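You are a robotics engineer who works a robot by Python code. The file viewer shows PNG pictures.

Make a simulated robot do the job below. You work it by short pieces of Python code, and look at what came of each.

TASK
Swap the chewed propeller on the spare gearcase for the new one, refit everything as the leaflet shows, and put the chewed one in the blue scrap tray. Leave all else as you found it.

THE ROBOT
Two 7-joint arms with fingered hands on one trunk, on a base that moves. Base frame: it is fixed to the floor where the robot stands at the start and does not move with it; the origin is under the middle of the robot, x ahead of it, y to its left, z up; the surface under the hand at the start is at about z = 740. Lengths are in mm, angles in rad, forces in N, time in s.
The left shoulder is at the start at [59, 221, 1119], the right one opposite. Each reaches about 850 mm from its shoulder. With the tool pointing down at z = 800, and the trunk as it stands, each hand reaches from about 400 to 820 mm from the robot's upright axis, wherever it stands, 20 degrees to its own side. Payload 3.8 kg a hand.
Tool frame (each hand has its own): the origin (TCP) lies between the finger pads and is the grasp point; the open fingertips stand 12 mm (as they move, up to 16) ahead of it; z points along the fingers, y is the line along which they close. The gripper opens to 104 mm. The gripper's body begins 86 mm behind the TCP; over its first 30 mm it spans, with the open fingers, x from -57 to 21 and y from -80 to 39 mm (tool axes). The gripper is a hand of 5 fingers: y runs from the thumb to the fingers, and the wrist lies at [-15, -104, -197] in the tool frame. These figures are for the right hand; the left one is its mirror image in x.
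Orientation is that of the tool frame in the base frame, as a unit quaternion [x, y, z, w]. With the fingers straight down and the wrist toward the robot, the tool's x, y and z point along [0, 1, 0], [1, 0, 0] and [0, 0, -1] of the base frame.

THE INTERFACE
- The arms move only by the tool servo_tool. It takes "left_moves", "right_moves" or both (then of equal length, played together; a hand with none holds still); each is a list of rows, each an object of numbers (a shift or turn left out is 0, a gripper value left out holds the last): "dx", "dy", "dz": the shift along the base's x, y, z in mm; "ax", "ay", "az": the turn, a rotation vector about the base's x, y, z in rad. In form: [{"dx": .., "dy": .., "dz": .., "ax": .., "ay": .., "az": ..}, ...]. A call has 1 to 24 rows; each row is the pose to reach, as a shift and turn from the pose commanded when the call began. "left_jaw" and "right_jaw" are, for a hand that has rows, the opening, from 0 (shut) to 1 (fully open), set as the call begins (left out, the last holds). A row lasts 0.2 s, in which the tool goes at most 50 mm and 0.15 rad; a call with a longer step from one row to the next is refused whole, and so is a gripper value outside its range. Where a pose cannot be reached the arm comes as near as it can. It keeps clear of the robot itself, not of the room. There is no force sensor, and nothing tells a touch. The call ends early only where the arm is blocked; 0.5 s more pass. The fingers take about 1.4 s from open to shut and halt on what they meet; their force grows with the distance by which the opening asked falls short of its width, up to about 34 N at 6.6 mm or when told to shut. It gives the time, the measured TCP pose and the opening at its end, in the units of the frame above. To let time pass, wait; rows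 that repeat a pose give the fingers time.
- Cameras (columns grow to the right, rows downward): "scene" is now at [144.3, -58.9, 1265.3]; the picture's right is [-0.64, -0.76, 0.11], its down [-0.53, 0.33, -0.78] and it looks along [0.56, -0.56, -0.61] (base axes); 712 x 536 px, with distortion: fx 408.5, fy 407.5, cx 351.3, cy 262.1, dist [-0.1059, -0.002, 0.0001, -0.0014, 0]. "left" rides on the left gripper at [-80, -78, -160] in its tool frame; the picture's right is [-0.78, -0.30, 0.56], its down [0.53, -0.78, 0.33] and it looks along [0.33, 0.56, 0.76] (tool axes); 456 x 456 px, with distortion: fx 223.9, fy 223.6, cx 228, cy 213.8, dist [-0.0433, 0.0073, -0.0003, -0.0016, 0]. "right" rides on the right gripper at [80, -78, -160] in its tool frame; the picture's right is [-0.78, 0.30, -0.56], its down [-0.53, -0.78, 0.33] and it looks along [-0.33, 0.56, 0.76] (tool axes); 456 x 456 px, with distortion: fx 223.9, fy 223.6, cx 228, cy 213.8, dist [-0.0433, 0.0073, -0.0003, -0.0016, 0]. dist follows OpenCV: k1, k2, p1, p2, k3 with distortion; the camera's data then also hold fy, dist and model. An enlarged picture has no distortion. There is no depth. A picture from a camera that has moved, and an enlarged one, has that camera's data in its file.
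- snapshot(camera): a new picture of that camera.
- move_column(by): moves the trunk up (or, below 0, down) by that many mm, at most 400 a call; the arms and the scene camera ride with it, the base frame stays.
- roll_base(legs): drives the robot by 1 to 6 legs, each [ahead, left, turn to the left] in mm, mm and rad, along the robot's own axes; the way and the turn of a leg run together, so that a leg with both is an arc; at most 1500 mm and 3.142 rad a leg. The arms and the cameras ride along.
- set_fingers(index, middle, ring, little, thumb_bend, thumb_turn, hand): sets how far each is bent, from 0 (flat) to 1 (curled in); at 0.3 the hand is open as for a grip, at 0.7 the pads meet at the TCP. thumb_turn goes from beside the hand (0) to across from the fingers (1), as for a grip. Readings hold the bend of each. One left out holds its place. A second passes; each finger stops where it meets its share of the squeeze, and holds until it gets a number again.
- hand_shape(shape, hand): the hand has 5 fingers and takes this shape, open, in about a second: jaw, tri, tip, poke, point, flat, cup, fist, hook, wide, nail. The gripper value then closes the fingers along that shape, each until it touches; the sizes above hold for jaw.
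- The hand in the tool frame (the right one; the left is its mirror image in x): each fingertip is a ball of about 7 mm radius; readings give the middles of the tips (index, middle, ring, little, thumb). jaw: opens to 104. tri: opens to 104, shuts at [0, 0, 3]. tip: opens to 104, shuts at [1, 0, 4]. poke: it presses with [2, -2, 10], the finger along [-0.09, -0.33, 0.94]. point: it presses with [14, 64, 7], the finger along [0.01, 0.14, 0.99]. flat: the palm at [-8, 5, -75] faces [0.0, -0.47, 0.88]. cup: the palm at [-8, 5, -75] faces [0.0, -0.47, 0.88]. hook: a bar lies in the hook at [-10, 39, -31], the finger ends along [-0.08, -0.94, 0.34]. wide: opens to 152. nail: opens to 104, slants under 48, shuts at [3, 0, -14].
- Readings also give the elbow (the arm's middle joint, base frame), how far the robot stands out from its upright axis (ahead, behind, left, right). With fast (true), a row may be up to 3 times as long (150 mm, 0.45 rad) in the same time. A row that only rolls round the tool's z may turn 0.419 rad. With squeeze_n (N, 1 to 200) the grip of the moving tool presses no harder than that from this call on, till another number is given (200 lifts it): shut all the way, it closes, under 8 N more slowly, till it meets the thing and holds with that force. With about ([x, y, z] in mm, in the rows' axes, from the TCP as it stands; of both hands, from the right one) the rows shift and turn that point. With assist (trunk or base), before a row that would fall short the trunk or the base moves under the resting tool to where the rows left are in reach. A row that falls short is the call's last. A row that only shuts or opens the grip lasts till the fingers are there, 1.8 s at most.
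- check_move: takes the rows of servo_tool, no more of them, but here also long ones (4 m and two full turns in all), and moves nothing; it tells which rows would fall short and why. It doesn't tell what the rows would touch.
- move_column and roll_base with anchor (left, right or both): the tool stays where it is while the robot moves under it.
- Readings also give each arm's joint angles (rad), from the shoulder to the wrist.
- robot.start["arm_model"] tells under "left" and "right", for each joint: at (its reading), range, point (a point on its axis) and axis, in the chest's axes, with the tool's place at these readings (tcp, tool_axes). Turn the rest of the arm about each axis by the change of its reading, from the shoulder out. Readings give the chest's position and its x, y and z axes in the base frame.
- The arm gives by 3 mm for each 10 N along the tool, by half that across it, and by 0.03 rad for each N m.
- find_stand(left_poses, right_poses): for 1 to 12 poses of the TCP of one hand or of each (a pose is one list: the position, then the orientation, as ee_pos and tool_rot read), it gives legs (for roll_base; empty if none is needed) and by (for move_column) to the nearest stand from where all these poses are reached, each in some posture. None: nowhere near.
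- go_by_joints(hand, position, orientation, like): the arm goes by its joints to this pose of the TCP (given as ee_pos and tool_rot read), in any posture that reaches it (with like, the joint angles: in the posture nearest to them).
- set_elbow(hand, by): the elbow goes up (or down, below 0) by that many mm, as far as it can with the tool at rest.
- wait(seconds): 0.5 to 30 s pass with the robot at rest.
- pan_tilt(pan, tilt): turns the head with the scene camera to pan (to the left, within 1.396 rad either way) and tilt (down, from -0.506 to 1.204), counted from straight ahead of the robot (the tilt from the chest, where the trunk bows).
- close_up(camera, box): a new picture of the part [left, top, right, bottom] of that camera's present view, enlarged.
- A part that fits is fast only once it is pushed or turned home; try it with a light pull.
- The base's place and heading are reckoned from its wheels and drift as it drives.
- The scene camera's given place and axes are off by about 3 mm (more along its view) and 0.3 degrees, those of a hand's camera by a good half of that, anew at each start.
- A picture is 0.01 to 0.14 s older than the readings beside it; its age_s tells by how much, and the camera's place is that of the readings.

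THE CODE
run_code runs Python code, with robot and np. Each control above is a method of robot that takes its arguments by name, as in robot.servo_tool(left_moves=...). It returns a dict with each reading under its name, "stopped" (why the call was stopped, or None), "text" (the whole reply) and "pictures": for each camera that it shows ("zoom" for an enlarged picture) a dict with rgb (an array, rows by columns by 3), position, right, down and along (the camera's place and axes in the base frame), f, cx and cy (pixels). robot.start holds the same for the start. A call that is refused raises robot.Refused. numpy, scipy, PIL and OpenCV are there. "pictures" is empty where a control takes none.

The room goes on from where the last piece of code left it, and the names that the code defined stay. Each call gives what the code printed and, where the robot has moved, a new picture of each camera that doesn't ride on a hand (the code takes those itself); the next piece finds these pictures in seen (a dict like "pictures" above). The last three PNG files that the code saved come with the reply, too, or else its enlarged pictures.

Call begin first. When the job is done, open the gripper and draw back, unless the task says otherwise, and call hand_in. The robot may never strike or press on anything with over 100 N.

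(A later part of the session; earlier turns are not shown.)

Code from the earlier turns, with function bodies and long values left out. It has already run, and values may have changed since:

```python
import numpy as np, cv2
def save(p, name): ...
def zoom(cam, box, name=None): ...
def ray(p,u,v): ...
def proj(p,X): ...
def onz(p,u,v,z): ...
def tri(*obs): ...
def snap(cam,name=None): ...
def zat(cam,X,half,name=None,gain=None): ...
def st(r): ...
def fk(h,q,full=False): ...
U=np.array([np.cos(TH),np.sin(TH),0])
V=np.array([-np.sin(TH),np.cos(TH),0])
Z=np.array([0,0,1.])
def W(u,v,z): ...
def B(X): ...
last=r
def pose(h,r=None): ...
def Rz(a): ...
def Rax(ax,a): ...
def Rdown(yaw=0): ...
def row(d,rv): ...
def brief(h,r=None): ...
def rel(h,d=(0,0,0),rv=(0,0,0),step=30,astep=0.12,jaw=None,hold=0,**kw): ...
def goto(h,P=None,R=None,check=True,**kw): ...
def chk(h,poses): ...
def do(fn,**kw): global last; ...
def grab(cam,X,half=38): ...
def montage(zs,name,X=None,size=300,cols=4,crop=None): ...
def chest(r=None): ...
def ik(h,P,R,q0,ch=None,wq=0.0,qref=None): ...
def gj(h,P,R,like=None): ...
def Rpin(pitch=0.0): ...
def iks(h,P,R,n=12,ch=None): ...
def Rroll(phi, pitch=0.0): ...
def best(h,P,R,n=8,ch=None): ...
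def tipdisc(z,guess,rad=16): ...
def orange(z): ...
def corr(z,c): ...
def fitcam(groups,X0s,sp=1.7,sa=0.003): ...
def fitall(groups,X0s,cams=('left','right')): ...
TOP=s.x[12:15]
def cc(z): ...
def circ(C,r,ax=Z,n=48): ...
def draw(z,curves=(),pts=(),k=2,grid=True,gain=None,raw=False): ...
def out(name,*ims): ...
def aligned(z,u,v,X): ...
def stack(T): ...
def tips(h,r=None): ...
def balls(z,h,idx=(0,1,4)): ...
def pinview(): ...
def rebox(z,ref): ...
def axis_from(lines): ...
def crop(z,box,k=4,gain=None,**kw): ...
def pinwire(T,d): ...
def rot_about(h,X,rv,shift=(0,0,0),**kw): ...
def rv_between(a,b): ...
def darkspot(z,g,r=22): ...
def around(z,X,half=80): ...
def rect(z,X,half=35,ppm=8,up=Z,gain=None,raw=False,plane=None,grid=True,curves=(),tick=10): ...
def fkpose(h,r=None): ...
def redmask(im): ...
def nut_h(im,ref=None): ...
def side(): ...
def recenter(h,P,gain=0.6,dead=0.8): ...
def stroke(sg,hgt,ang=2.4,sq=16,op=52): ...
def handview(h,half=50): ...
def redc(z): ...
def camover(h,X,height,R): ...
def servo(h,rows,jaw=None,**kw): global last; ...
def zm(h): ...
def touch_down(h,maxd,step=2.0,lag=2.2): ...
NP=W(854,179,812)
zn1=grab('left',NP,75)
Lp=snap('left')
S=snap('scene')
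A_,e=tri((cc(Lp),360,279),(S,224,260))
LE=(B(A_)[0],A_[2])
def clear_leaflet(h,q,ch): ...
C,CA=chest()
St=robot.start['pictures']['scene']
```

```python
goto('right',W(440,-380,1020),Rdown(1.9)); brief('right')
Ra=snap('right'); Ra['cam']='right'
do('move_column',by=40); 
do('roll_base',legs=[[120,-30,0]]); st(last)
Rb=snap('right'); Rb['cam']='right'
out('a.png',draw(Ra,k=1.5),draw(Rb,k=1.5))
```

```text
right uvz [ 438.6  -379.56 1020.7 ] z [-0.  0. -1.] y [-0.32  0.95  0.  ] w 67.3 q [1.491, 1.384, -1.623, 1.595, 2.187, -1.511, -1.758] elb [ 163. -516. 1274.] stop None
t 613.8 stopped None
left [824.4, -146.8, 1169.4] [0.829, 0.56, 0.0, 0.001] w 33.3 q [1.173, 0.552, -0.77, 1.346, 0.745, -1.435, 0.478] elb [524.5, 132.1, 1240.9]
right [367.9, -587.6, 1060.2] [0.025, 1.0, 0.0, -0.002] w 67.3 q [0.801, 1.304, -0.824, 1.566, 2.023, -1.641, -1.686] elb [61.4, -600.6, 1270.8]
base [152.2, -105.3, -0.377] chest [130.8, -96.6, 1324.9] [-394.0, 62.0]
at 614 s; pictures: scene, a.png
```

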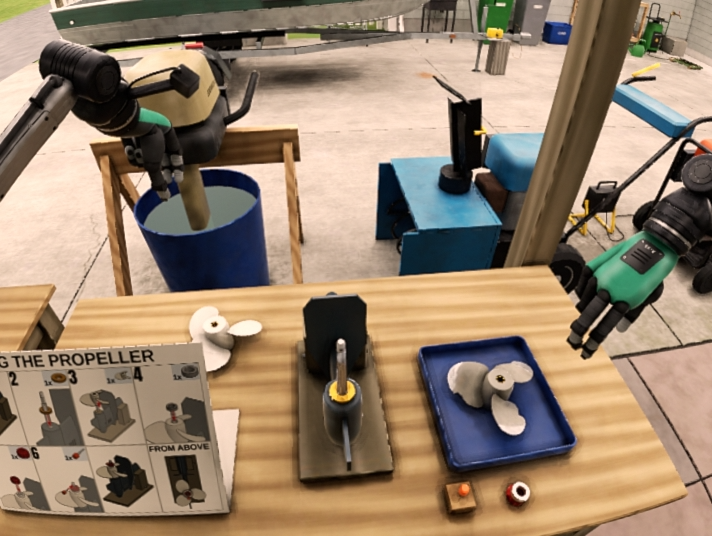

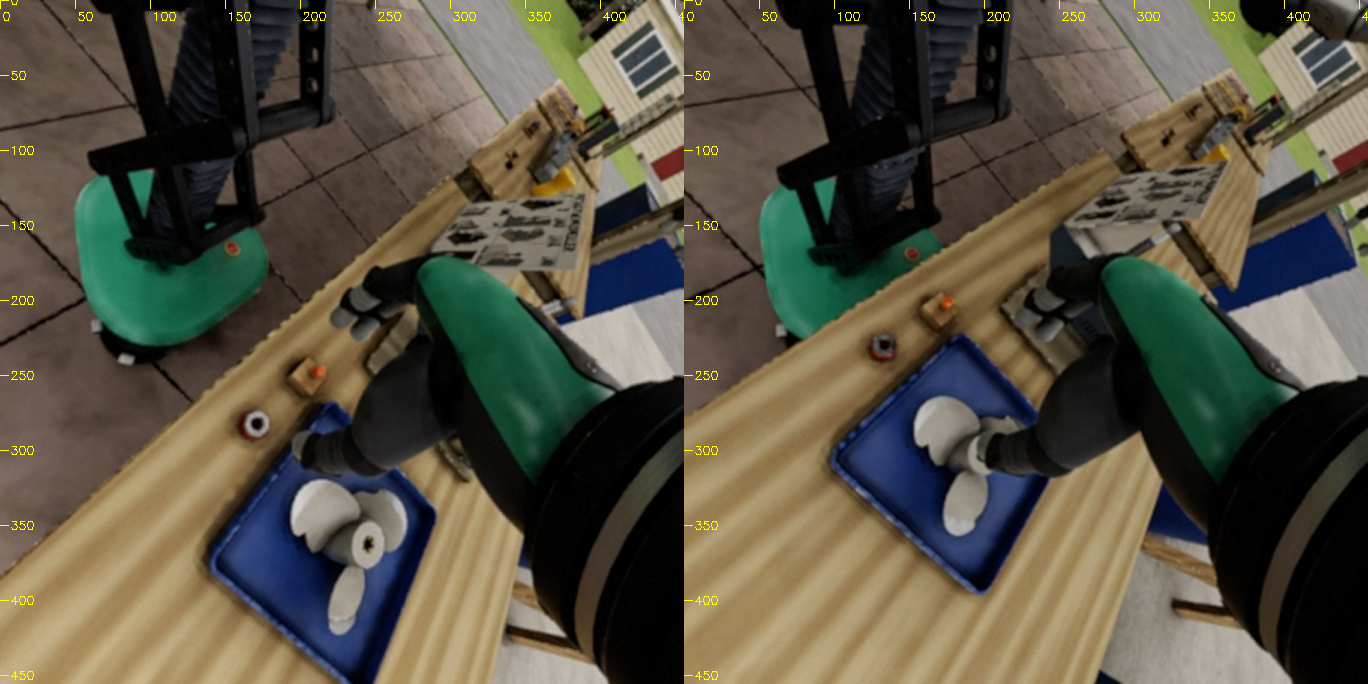

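```python
bp=B(np.r_[last['robot x, y, heading'][:2],0]); print(bp)
for zz in (700,750,800,850,900):
    print(zz,(B(onz(cc(Rb),160,88,zz))-bp).round(),(B(onz(cc(Rb),221,68,zz))-bp).round())
print('edge',B(onz(cc(Rb),100,218,738)),B(onz(cc(Rb),230,135,738)))
```

```text
[180.48 -40.97   0.  ]
700 [-14.  81. 700.] [-28. 446. 700.]
750 [ 19.  28. 750.] [  7. 358. 750.]
800 [ 53. -25. 800.] [ 42. 269. 800.]
850 [ 86. -78. 850.] [ 77. 181. 850.]
900 [ 120. -131.  900.] [112.  93. 900.]
edge [ 414.38 -372.28  738.  ] [416.01 116.05 738.  ]
at 614 s; pictures: none, as the robot has not moved
```

```python
do('roll_base',legs=[[70,0,0]]); st(last)
NP=W(855,184,812); YN=-0.5
goto('left',W(855,184,1060),Rdown(YN),jaw=68/104); brief('left')
do('set_elbow',hand='left',by=90); brief('left')
goto('left',W(855,184,940),None); brief('left'); print('clear',clear_leaflet('left',last['left_joint angles'],chest()))
do('pan_tilt',pan=0.25,tilt=0.75)
zn2=grab('left',NP,90); zn3=grab('left',NP,38)
out('a.png',rect(zn2,NP,(100,100),ppm=3.5,plane=(-V,U)),rect(zn3,NP,(30,30),ppm=11,plane=(-V,U)))
```

```text
STOPPED: stopped in leg 1: the robot was blocked (the scanner: something stands in the base's way); the commanded pose is now the measured one
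t 617.8 stopped stopped in leg 1: the robot was blocked (the scanner: something stands in the base's way); the commanded pose is now the measured one
left [881.5, -167.8, 1171.6] [0.828, 0.561, 0.001, 0.002] w 33.3 q [1.173, 0.552, -0.77, 1.346, 0.745, -1.435, 0.478] elb [581.2, 109.0, 1238.8]
right [425.2, -609.1, 1059.4] [0.025, 1.0, -0.001, -0.001] w 67.3 q [0.801, 1.304, -0.824, 1.566, 2.023, -1.641, -1.686] elb [118.6, -624.7, 1268.7]
base [207.7, -123.5, -0.367] chest [186.5, -118.3, 1324.2] [-394.0, 62.0]
left uvz [ 854.85  185.   1059.2 ] z [ 0.01 -0.01 -1.  ] y [ 0.88 -0.48  0.01] w 69.2 q [0.934, 0.654, -0.723, 1.335, 1.052, -1.161, -0.127] elb [ 458.  343. 1195.] stop None
left uvz [ 855.11  185.43 1059.3 ] z [ 0. -0. -1.] y [ 0.88 -0.48  0.  ] w 69.2 q [1.414, 0.829, -1.513, 1.335, 1.477, -0.829, 0.0] elb [ 472.  378. 1287.] stop None
left uvz [854.82 182.94 941.2 ] z [ 0. -0. -1.] y [ 0.88 -0.48  0.  ] w 69.4 q [1.222, 0.724, -1.545, 1.154, 1.464, -0.62, -0.093] elb [ 477.  355. 1240.] stop None
clear 166.69966182720125
at 623 s; pictures: scene, a.png
```

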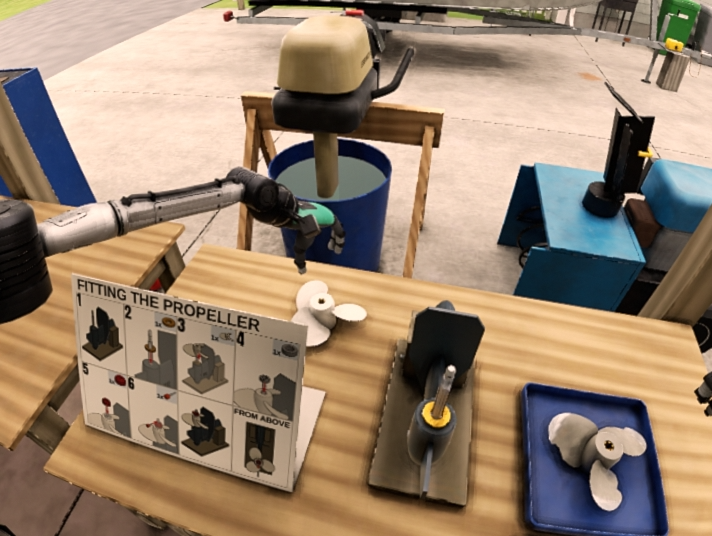

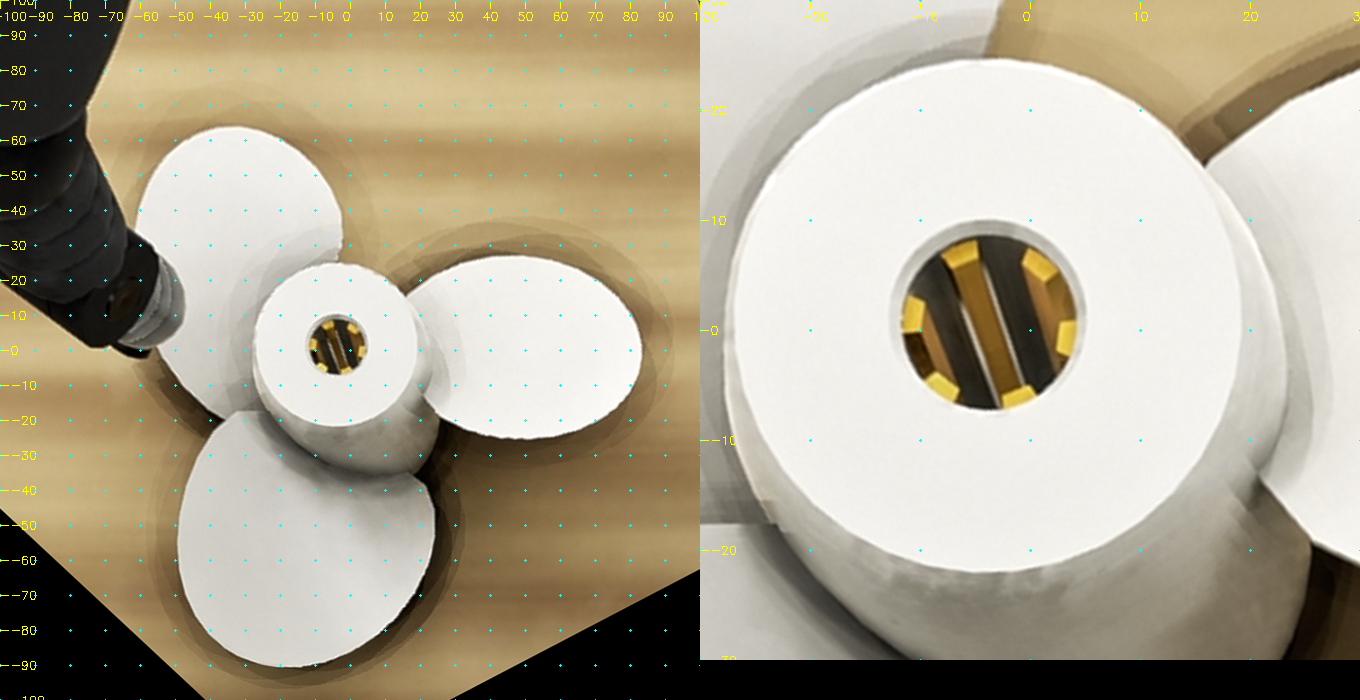

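```python
NP=W(856.4,187.8,812); YN=-0.466
do('set_elbow',hand='left',by=40); brief('left')
goto('left',NP+Z*32,Rdown(YN),step=15); do('wait',seconds=0.5); brief('left'); print('clear',clear_leaflet('left',last['left_joint angles'],chest()))
zn3=grab('left',NP,45); zs=grab('scene',NP,45)
out('a.png',rect(zn3,NP,(40,40),ppm=8,plane=(-V,U)),rect(zs,NP,(40,40),ppm=8,plane=(-V,U)))
Rb=snap('right'); Rb['cam']='right'; zr=grab('right',W(680,280,1020),70); out('b.png',draw(zr,k=1.5))
```

```text
left uvz [854.48 183.78 942.3 ] z [ 0. -0. -1.] y [ 0.88 -0.48  0.  ] w 69.4 q [1.424, 0.695, -1.908, 1.147, 1.71, -0.475, -0.103] elb [ 490.  350. 1279.] stop None
left uvz [856.76 187.5  841.5 ] z [-0. -0. -1.] y [ 0.89 -0.45 -0.  ] w 69.4 q [1.168, 0.529, -1.787, 0.81, 1.854, -0.393, -0.365] elb [ 493.  306. 1212.] stop None
clear 92.07042973187447
at 627 s; pictures: scene, a.png, b.png
```

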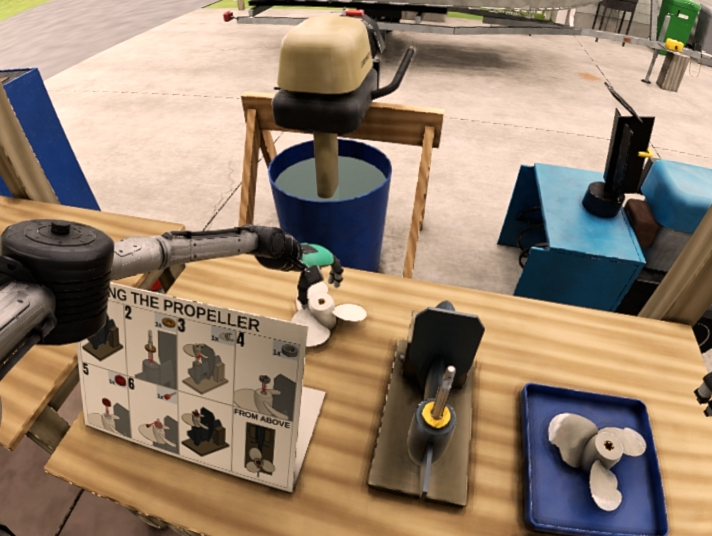

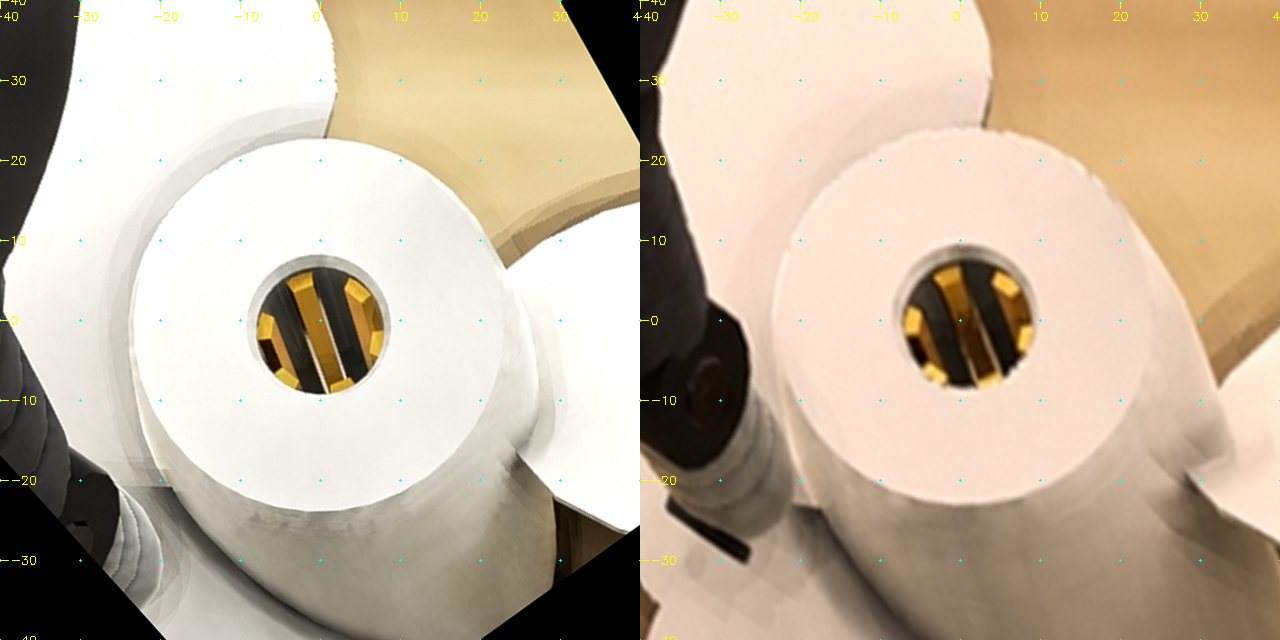

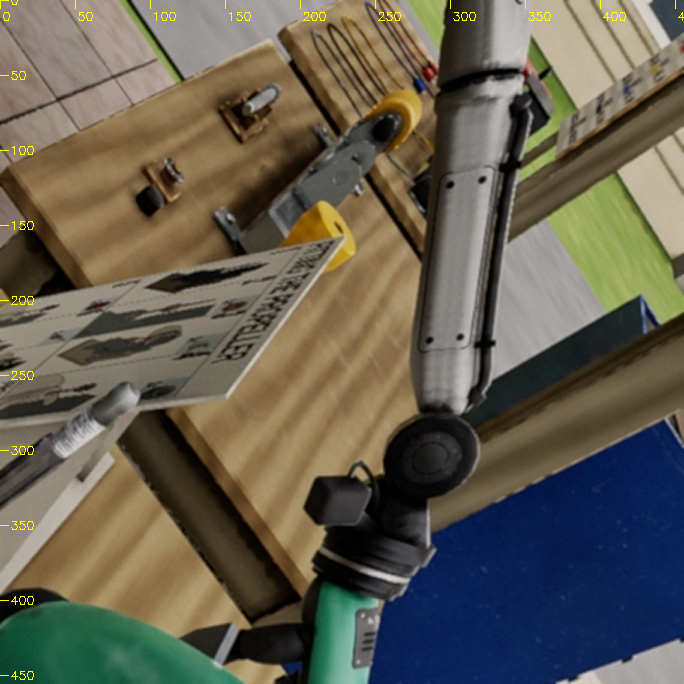

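```python
NP=NP+W(-0.6,0.2,0)
goto('left',NP+Z*8,None,step=8); brief('left'); print('clear',clear_leaflet('left',last['left_joint angles'],chest()))
goto('left',NP-Z*8.5,None,step=4); do('wait',seconds=0.5); brief('left'); print('clear',clear_leaflet('left',last['left_joint angles'],chest()),last['left_fingertips'])
zn3=grab('left',NP,70); zs=grab('scene',NP,45)
out('a.png',rect(zn3,NP,(55,55),ppm=6,plane=(-V,U)),rect(zs,NP,(55,55),ppm=6))
zr=grab('right',W(720,240,950),90); out('b.png',draw(zr,k=1.5))
```

```text
left uvz [855.16 188.25 820.  ] z [-0. -0. -1.] y [ 0.89 -0.45 -0.  ] w 69.4 q [1.094, 0.469, -1.709, 0.693, 1.902, -0.398, -0.489] elb [ 494.  289. 1194.] stop None
clear 73.08389072477648
left uvz [856.39 186.27 802.5 ] z [-0. -0. -1.] y [ 0.89 -0.45 -0.  ] w 69.4 q [1.033, 0.386, -1.613, 0.538, 1.96, -0.424, -0.648] elb [ 493.  265. 1177.] stop None
clear 59.33797533685227 [[-9.1, 41.2, 3.2], [7.9, 41.1, 4.3], [25.2, -6.2, -56.2], [35.7, -7.6, -62.0], [-0.6, -41.8, 2.9]]
at 630 s; pictures: scene, a.png, b.png
```

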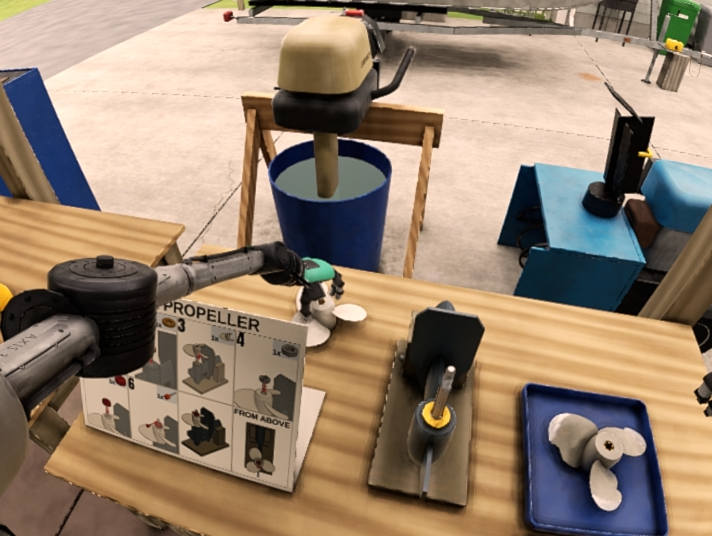

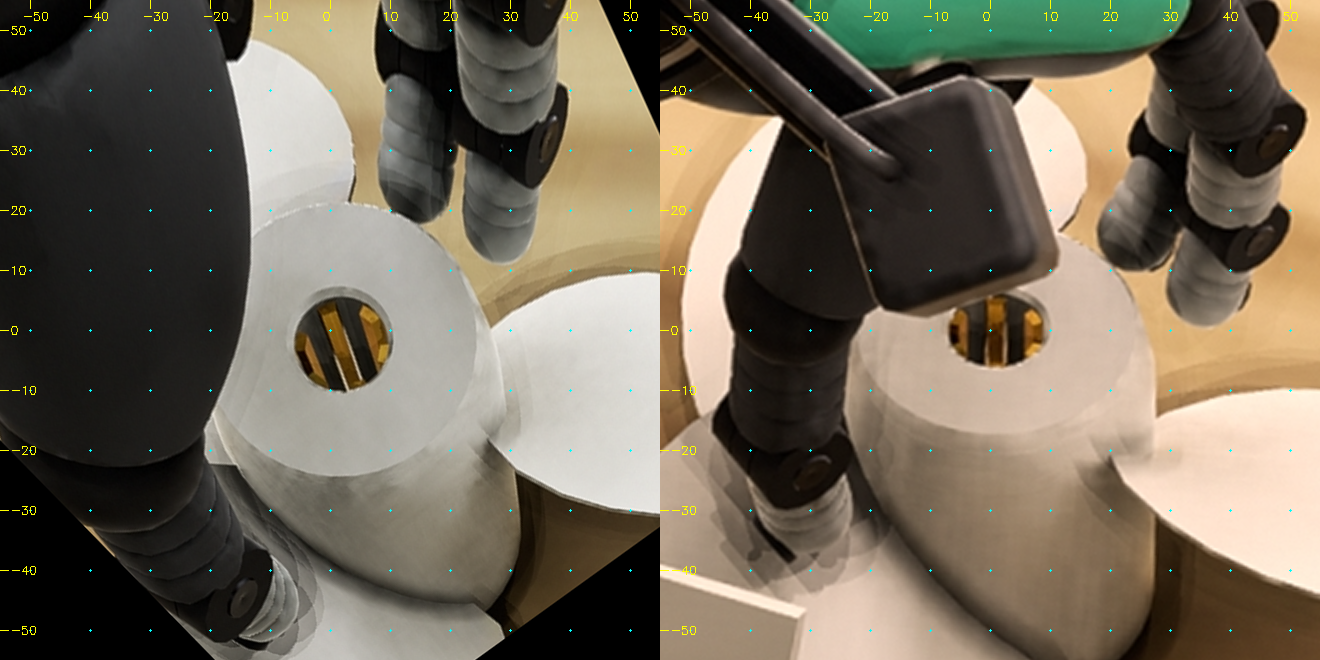

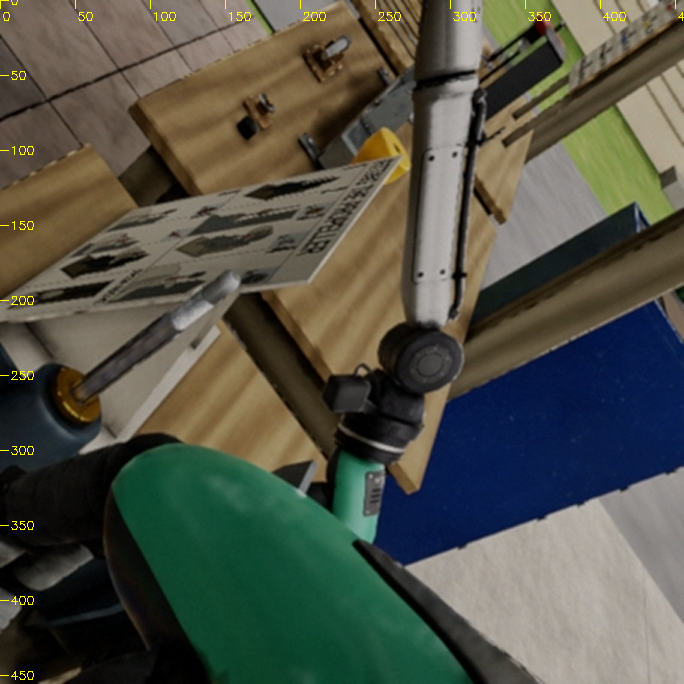

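```python
servo('left',[row((0,0,0),(0,0,0))],jaw=0,squeeze_n=28); do('wait',seconds=1); brief('left'); print(last['left_fingertips'])
h0=handview('left',70); NEW_PICK=pose('left')
rel('left',Z*12,step=3); brief('left'); print(last['left_fingertips'])
h1=handview('left',70)
do('wait',seconds=4); h2=handview('left',70); print(last['left_fingertips'])
zs=grab('scene',NP,55)
out('a.png',draw(h0,k=1),draw(h1,k=1),draw(h2,k=1)); out('b.png',draw(zs,k=1.2))
```

```text
left uvz [856.3  186.23 802.6 ] z [-0.01 -0.   -1.  ] y [ 0.89 -0.45 -0.  ] w 41.1 q [1.035, 0.384, -1.614, 0.536, 1.96, -0.426, -0.644] elb [ 494.  265. 1175.] stop None
[[-8.9, 29.7, 4.4], [8.6, 30.3, 3.3], [24.3, -4.9, -64.6], [37.2, -6.3, -70.2], [0.6, -30.8, 2.6]]
left uvz [856.69 187.14 815.8 ] z [-0. -0. -1.] y [ 0.89 -0.45 -0.  ] w 40.4 q [1.073, 0.449, -1.672, 0.653, 1.904, -0.407, -0.527] elb [ 495.  281. 1191.] stop None
[[-8.9, 29.7, 4.4], [8.6, 30.3, 3.3], [24.3, -4.9, -64.6], [37.2, -6.3, -70.2], [0.6, -30.8, 2.6]]
[[-8.9, 29.7, 4.4], [8.6, 30.3, 3.3], [24.3, -4.9, -64.6], [37.2, -6.3, -70.2], [1.5, -29.7, 2.6]]
at 638 s; pictures: scene, a.png, b.png
```

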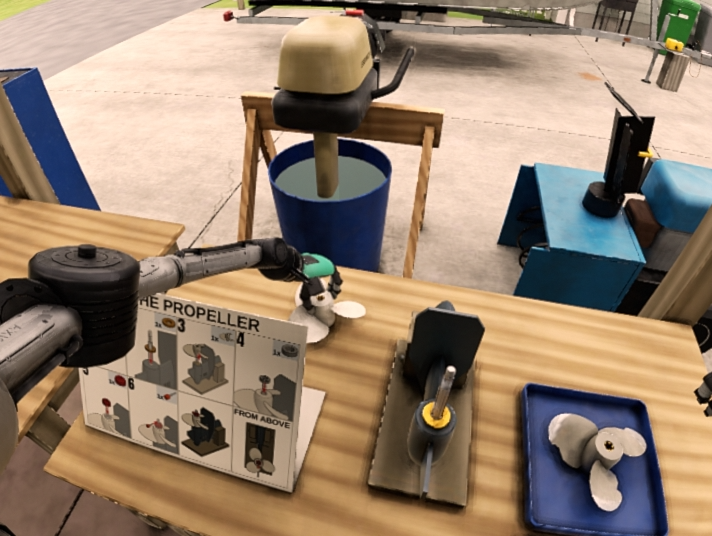

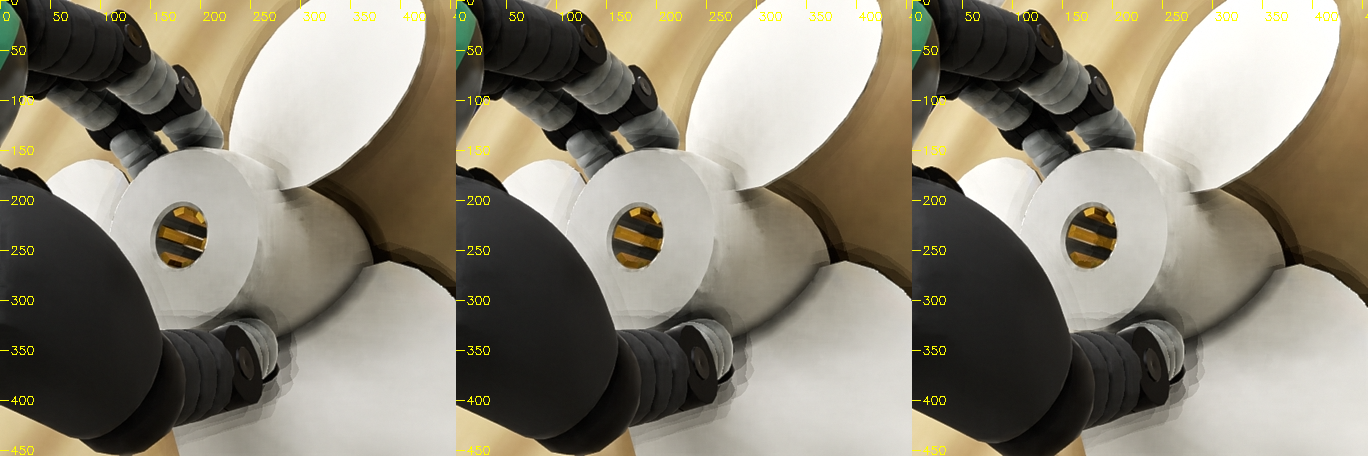

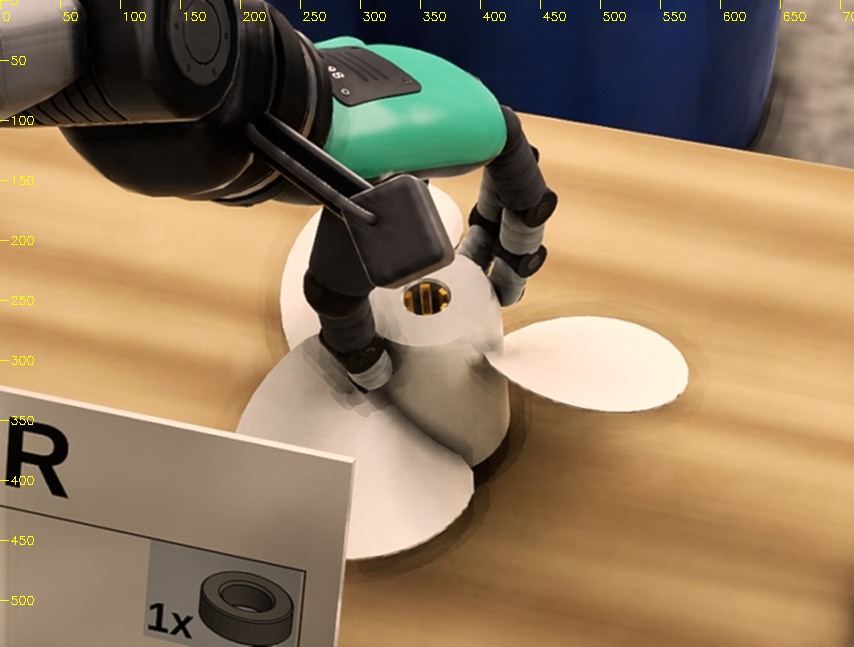

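```python
rel('left',Z*335,step=30); brief('left')
do('roll_base',legs=[[-150,0,-0.012]]); st(last)
do('pan_tilt',pan=0.0,tilt=0.7)
goto('right',W(520,-340,1090),Rdown(0.9),jaw=20/104,astep=0.14); brief('right')
RO2=Rz(0.8)@Rroll(0,0.3); PO2=(TOP-Z*10)-RO2@np.array([135,0,135]); print(B(PO2))
goto('right',PO2,RO2,astep=0.14); do('wait',seconds=0.5); brief('right')
zr=grab('right',TOP-Z*20,45); zs=grab('scene',TOP-Z*20,45); zl=grab('left',TOP,38); h3=handview('left',70)
out('a.png',rect(zr,TOP,(30,30),ppm=8),rect(zs,TOP,(30,30),ppm=8),rect(zl,TOP,(30,30),ppm=8)); out('b.png',draw(h2,k=1),draw(h3,k=1))
```

```text
left uvz [ 854.66  186.01 1150.9 ] z [-0. -0. -1.] y [ 0.89 -0.45  0.  ] w 40.2 q [1.834, 0.824, -1.883, 1.363, 1.744, -0.84, 0.044] elb [ 469.  378. 1371.] stop None
t 642.5 stopped None
left [722.2, -97.0, 1151.0] [0.937, 0.349, -0.001, 0.0] w 40.2 q [1.833, 0.824, -1.883, 1.363, 1.742, -0.84, 0.042] elb [436.8, 226.7, 1370.7]
right [280.4, -555.4, 1061.8] [0.031, 1.0, -0.001, -0.001] w 67.3 q [0.794, 1.302, -0.819, 1.564, 2.021, -1.641, -1.688] elb [-25.1, -568.7, 1269.9]
base [66.9, -73.1, -0.384] chest [43.8, -61.6, 1326.0] [-395.0, 61.0]
right uvz [ 519.08 -339.25 1091.6 ] z [ 0. -0. -1.] y [0.62 0.79 0.  ] w 20.5 q [0.742, 1.457, -0.791, 1.951, 1.789, -0.974, -0.552] elb [ 159. -552. 1299.] stop None
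[ 610.63 -252.85 1072.51]
right uvz [ 609.57 -253.86 1073.4 ] z [ 0.67  0.68 -0.3 ] y [0.21 0.21 0.95] w 20.5 q [0.033, 0.564, -0.075, 1.513, 2.663, -0.855, -1.983] elb [ 142. -417. 1081.] stop None
at 650 s; pictures: scene, a.png, b.png
```

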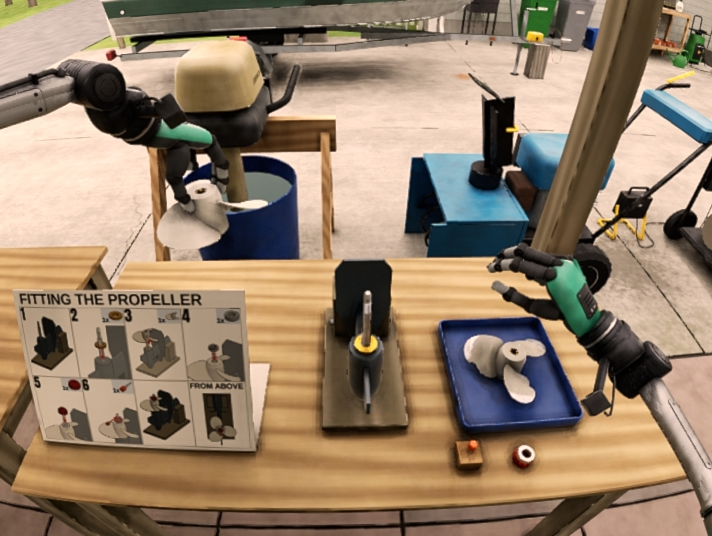

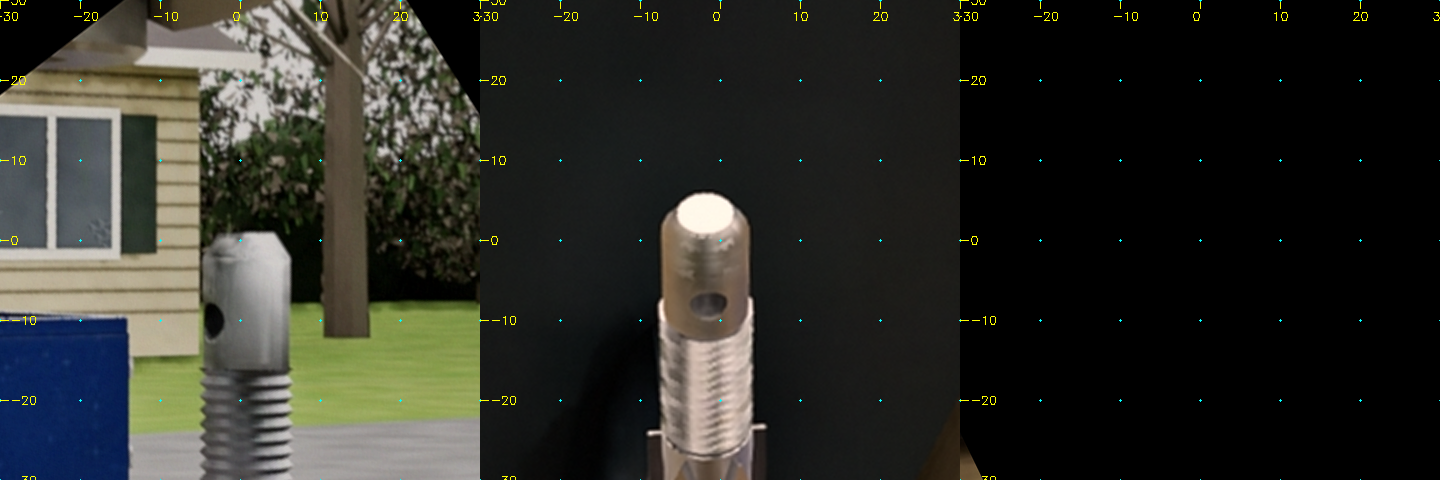

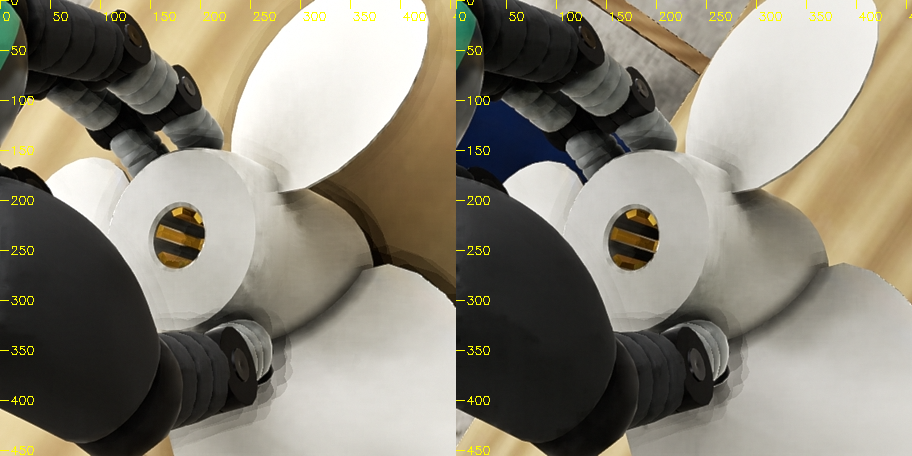

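```python
TOP0=TOP.copy(); TOP=TOP+W(1.2,0.6,0.6); AX=TOP[:2].copy()
goto('left',np.r_[AX,1150],Rdown(-0.838),step=30); brief('left')
goto('left',np.r_[AX,1119],Rdown(-0.838),step=10); do('wait',seconds=0.5); brief('left')
zr=grab('right',TOP+Z*25,75); zs=grab('scene',TOP+Z*30,60); zl=grab('left',TOP+Z*60,80)
P,R=pose('left')
out('a.png',rect(zr,TOP+Z*30,(50,60),ppm=6.5),rect(zs,TOP+Z*30,(50,60),ppm=6.5)); out('b.png',rect(zl,P+Z*10,(40,40),ppm=9,plane=(-V,U)),rect(zl,TOP+Z*20,(50,70),ppm=5))
```

```text
left uvz [ 606.9   -68.82 1149.8 ] z [-0.   -0.01 -1.  ] y [ 0.67 -0.74  0.  ] w 39.7 q [1.843, 0.499, -1.841, 1.628, 1.592, -0.792, 0.344] elb [ 373.  296. 1392.] stop None
left uvz [ 603.9   -63.78 1120.7 ] z [ 0.01  0.   -1.  ] y [ 0.67 -0.74  0.  ] w 39.7 q [1.817, 0.506, -1.892, 1.656, 1.522, -0.737, 0.387] elb [ 372.  296. 1380.] stop None
at 654 s; pictures: scene, a.png, b.png
```

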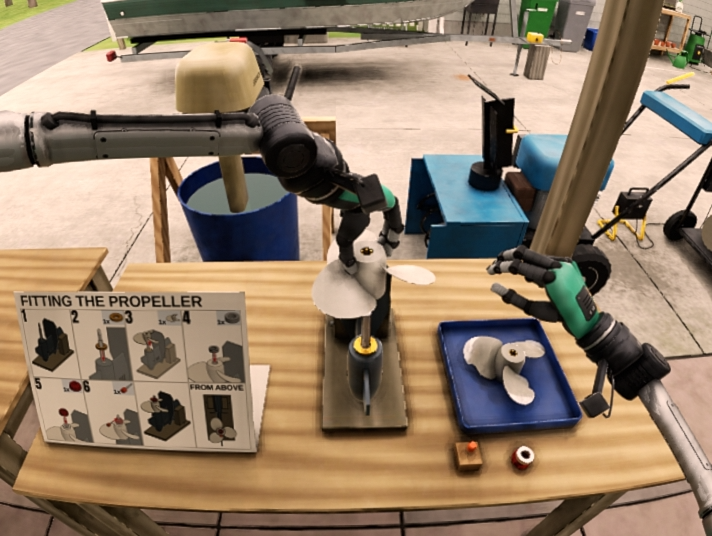

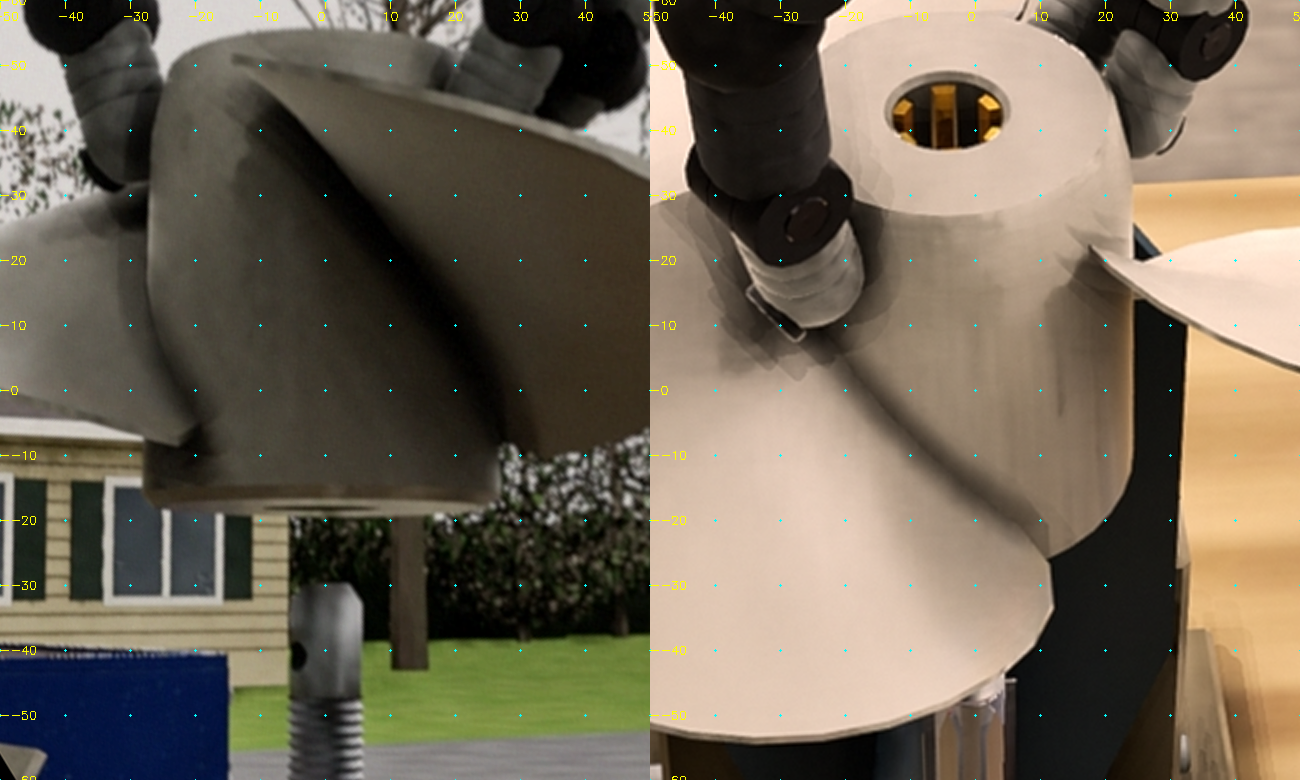

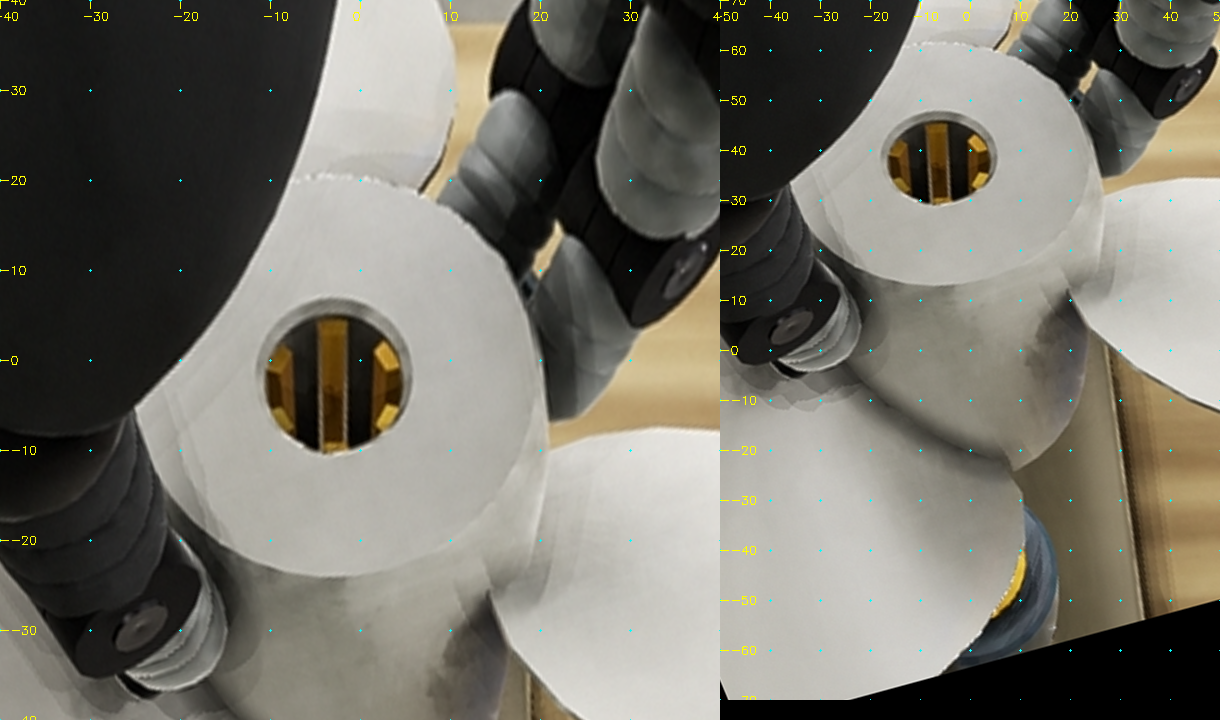

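```python
rel('left',W(-1.8,-3.8,-9),step=4); brief('left')
zr=grab('right',TOP+Z*25,60); zs=grab('scene',TOP+Z*10,60)
out('a.png',rect(zr,TOP+Z*15,(45,50),ppm=7),rect(zs,TOP+Z*10,(45,65),ppm=7))
```

```text
left uvz [ 601.25  -67.1  1110.7 ] z [ 0.01  0.   -1.  ] y [ 0.67 -0.74  0.  ] w 39.7 q [1.805, 0.494, -1.899, 1.658, 1.496, -0.726, 0.41] elb [ 374.  292. 1379.] stop None
at 655 s; pictures: scene, a.png
```

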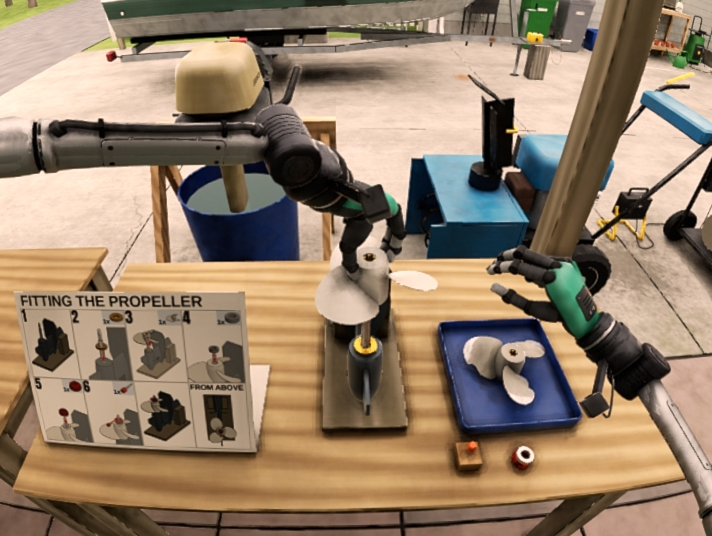

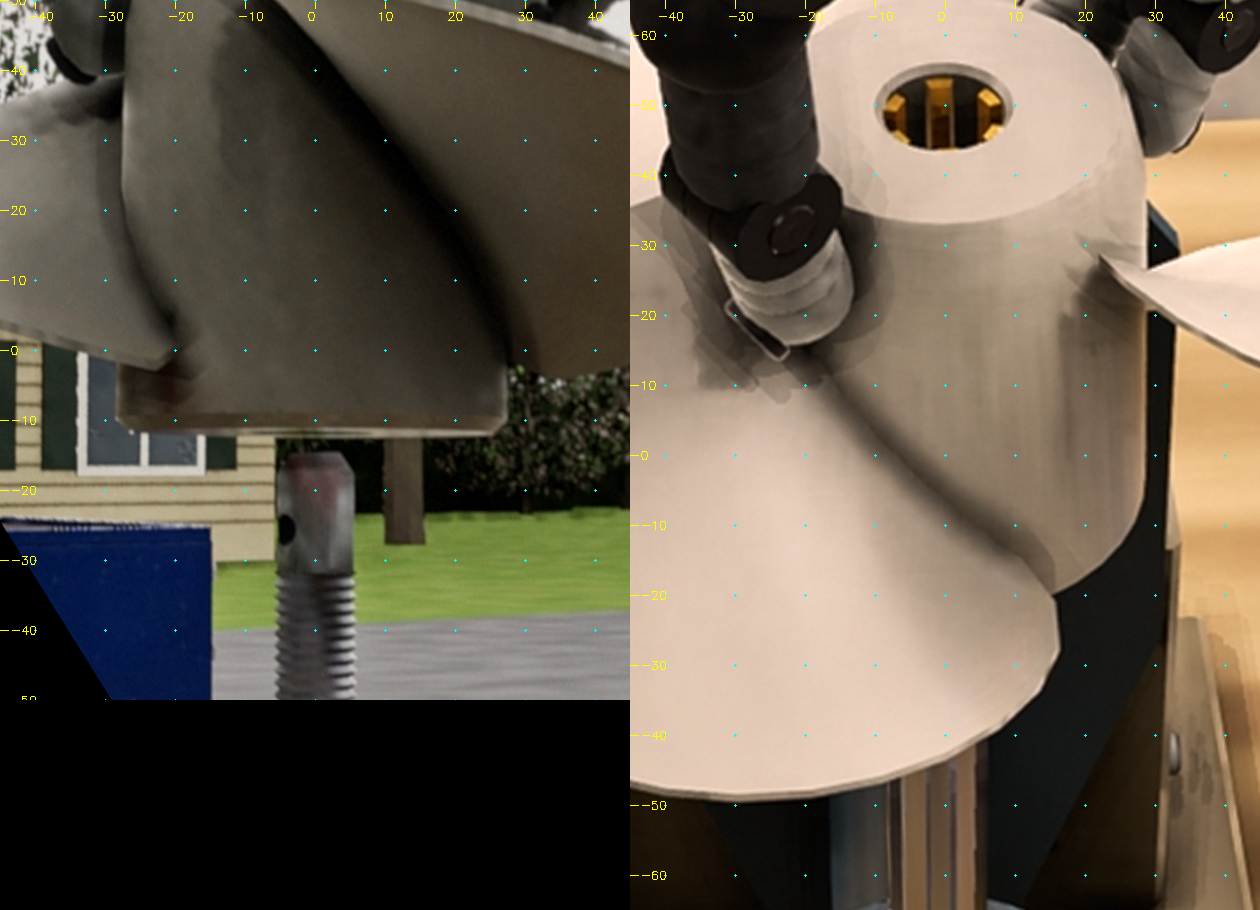

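```python
rel('left',W(0.6,0.2,0))
lag=touch_down('left',36,step=3,lag=2.5); brief('left')
zr=grab('right',TOP-Z*10,60); h4=handview('left',70)
out('a.png',rect(zr,TOP-Z*15,(45,50),ppm=6),draw(h4,k=1.3))
```

```text
[(3.0, 1108.7, 0.2), (6.0, 1106.0, 0.5), (9.0, 1102.3, -0.2), (12.0, 1100.1, 0.6), (15.0, 1095.6, -0.8), (18.0, 1093.5, 0.1), (21.0, 1090.8, 0.4), (24.0, 1087.2, -0.3), (27.0, 1084.3, -0.1), (30.0, 1081.6, 0.2), (33.0, 1079.3, 0.8), (36.0, 1075.5, 0.0)]
left uvz [ 602.56  -69.27 1074.9 ] z [ 0.01  0.   -1.  ] y [ 0.67 -0.74  0.  ] w 39.7 q [1.782, 0.476, -1.953, 1.648, 1.45, -0.665, 0.445] elb [ 375.  290. 1366.] stop None
at 662 s; pictures: scene, a.png
```

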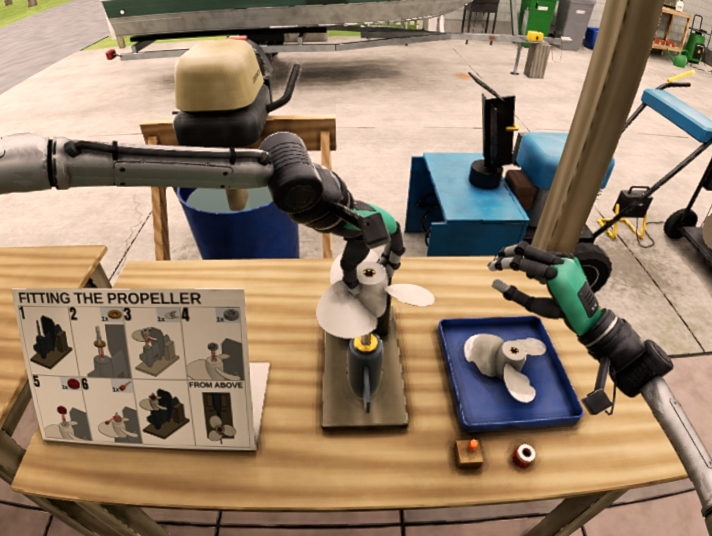

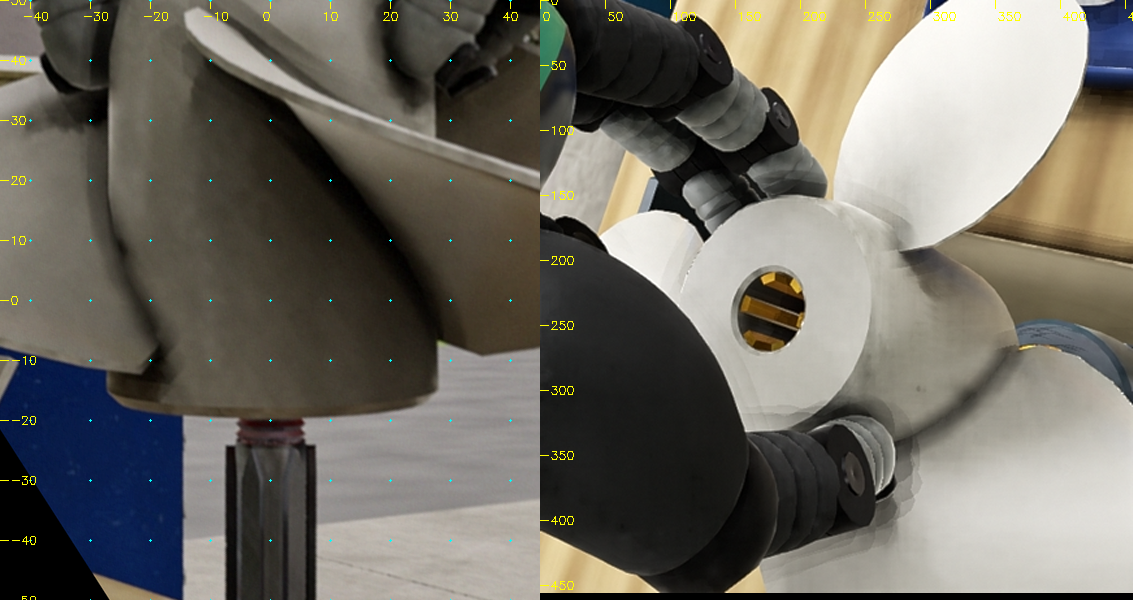

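```python
lag=touch_down('left',30,step=2.5,lag=2.8); brief('left')
zr=grab('right',TOP-Z*40,60); h4=handview('left',70)
out('a.png',rect(zr,TOP-Z*40,(45,50),ppm=6),draw(h4,k=1.3))
```

```text
[(2.5, 1073.3, 0.2), (5.0, 1071.5, 0.9), (7.5, 1068.2, 0.2), (10.0, 1066.2, 0.6), (12.5, 1063.3, 0.3), (15.0, 1059.8, -0.7), (17.5, 1058.0, 0.0), (20.0, 1055.4, -0.1), (22.5, 1054.2, 1.1), (25.0, 1051.3, 0.8), (27.5, 1047.0, -1.0), (30.0, 1046.2, 0.7)]
left uvz [ 601.81  -66.88 1046.3 ] z [ 0.  0. -1.] y [ 0.67 -0.74  0.  ] w 40.0 q [1.71, 0.461, -1.977, 1.623, 1.367, -0.613, 0.48] elb [ 381.  286. 1352.] stop None
at 669 s; pictures: scene, a.png
```

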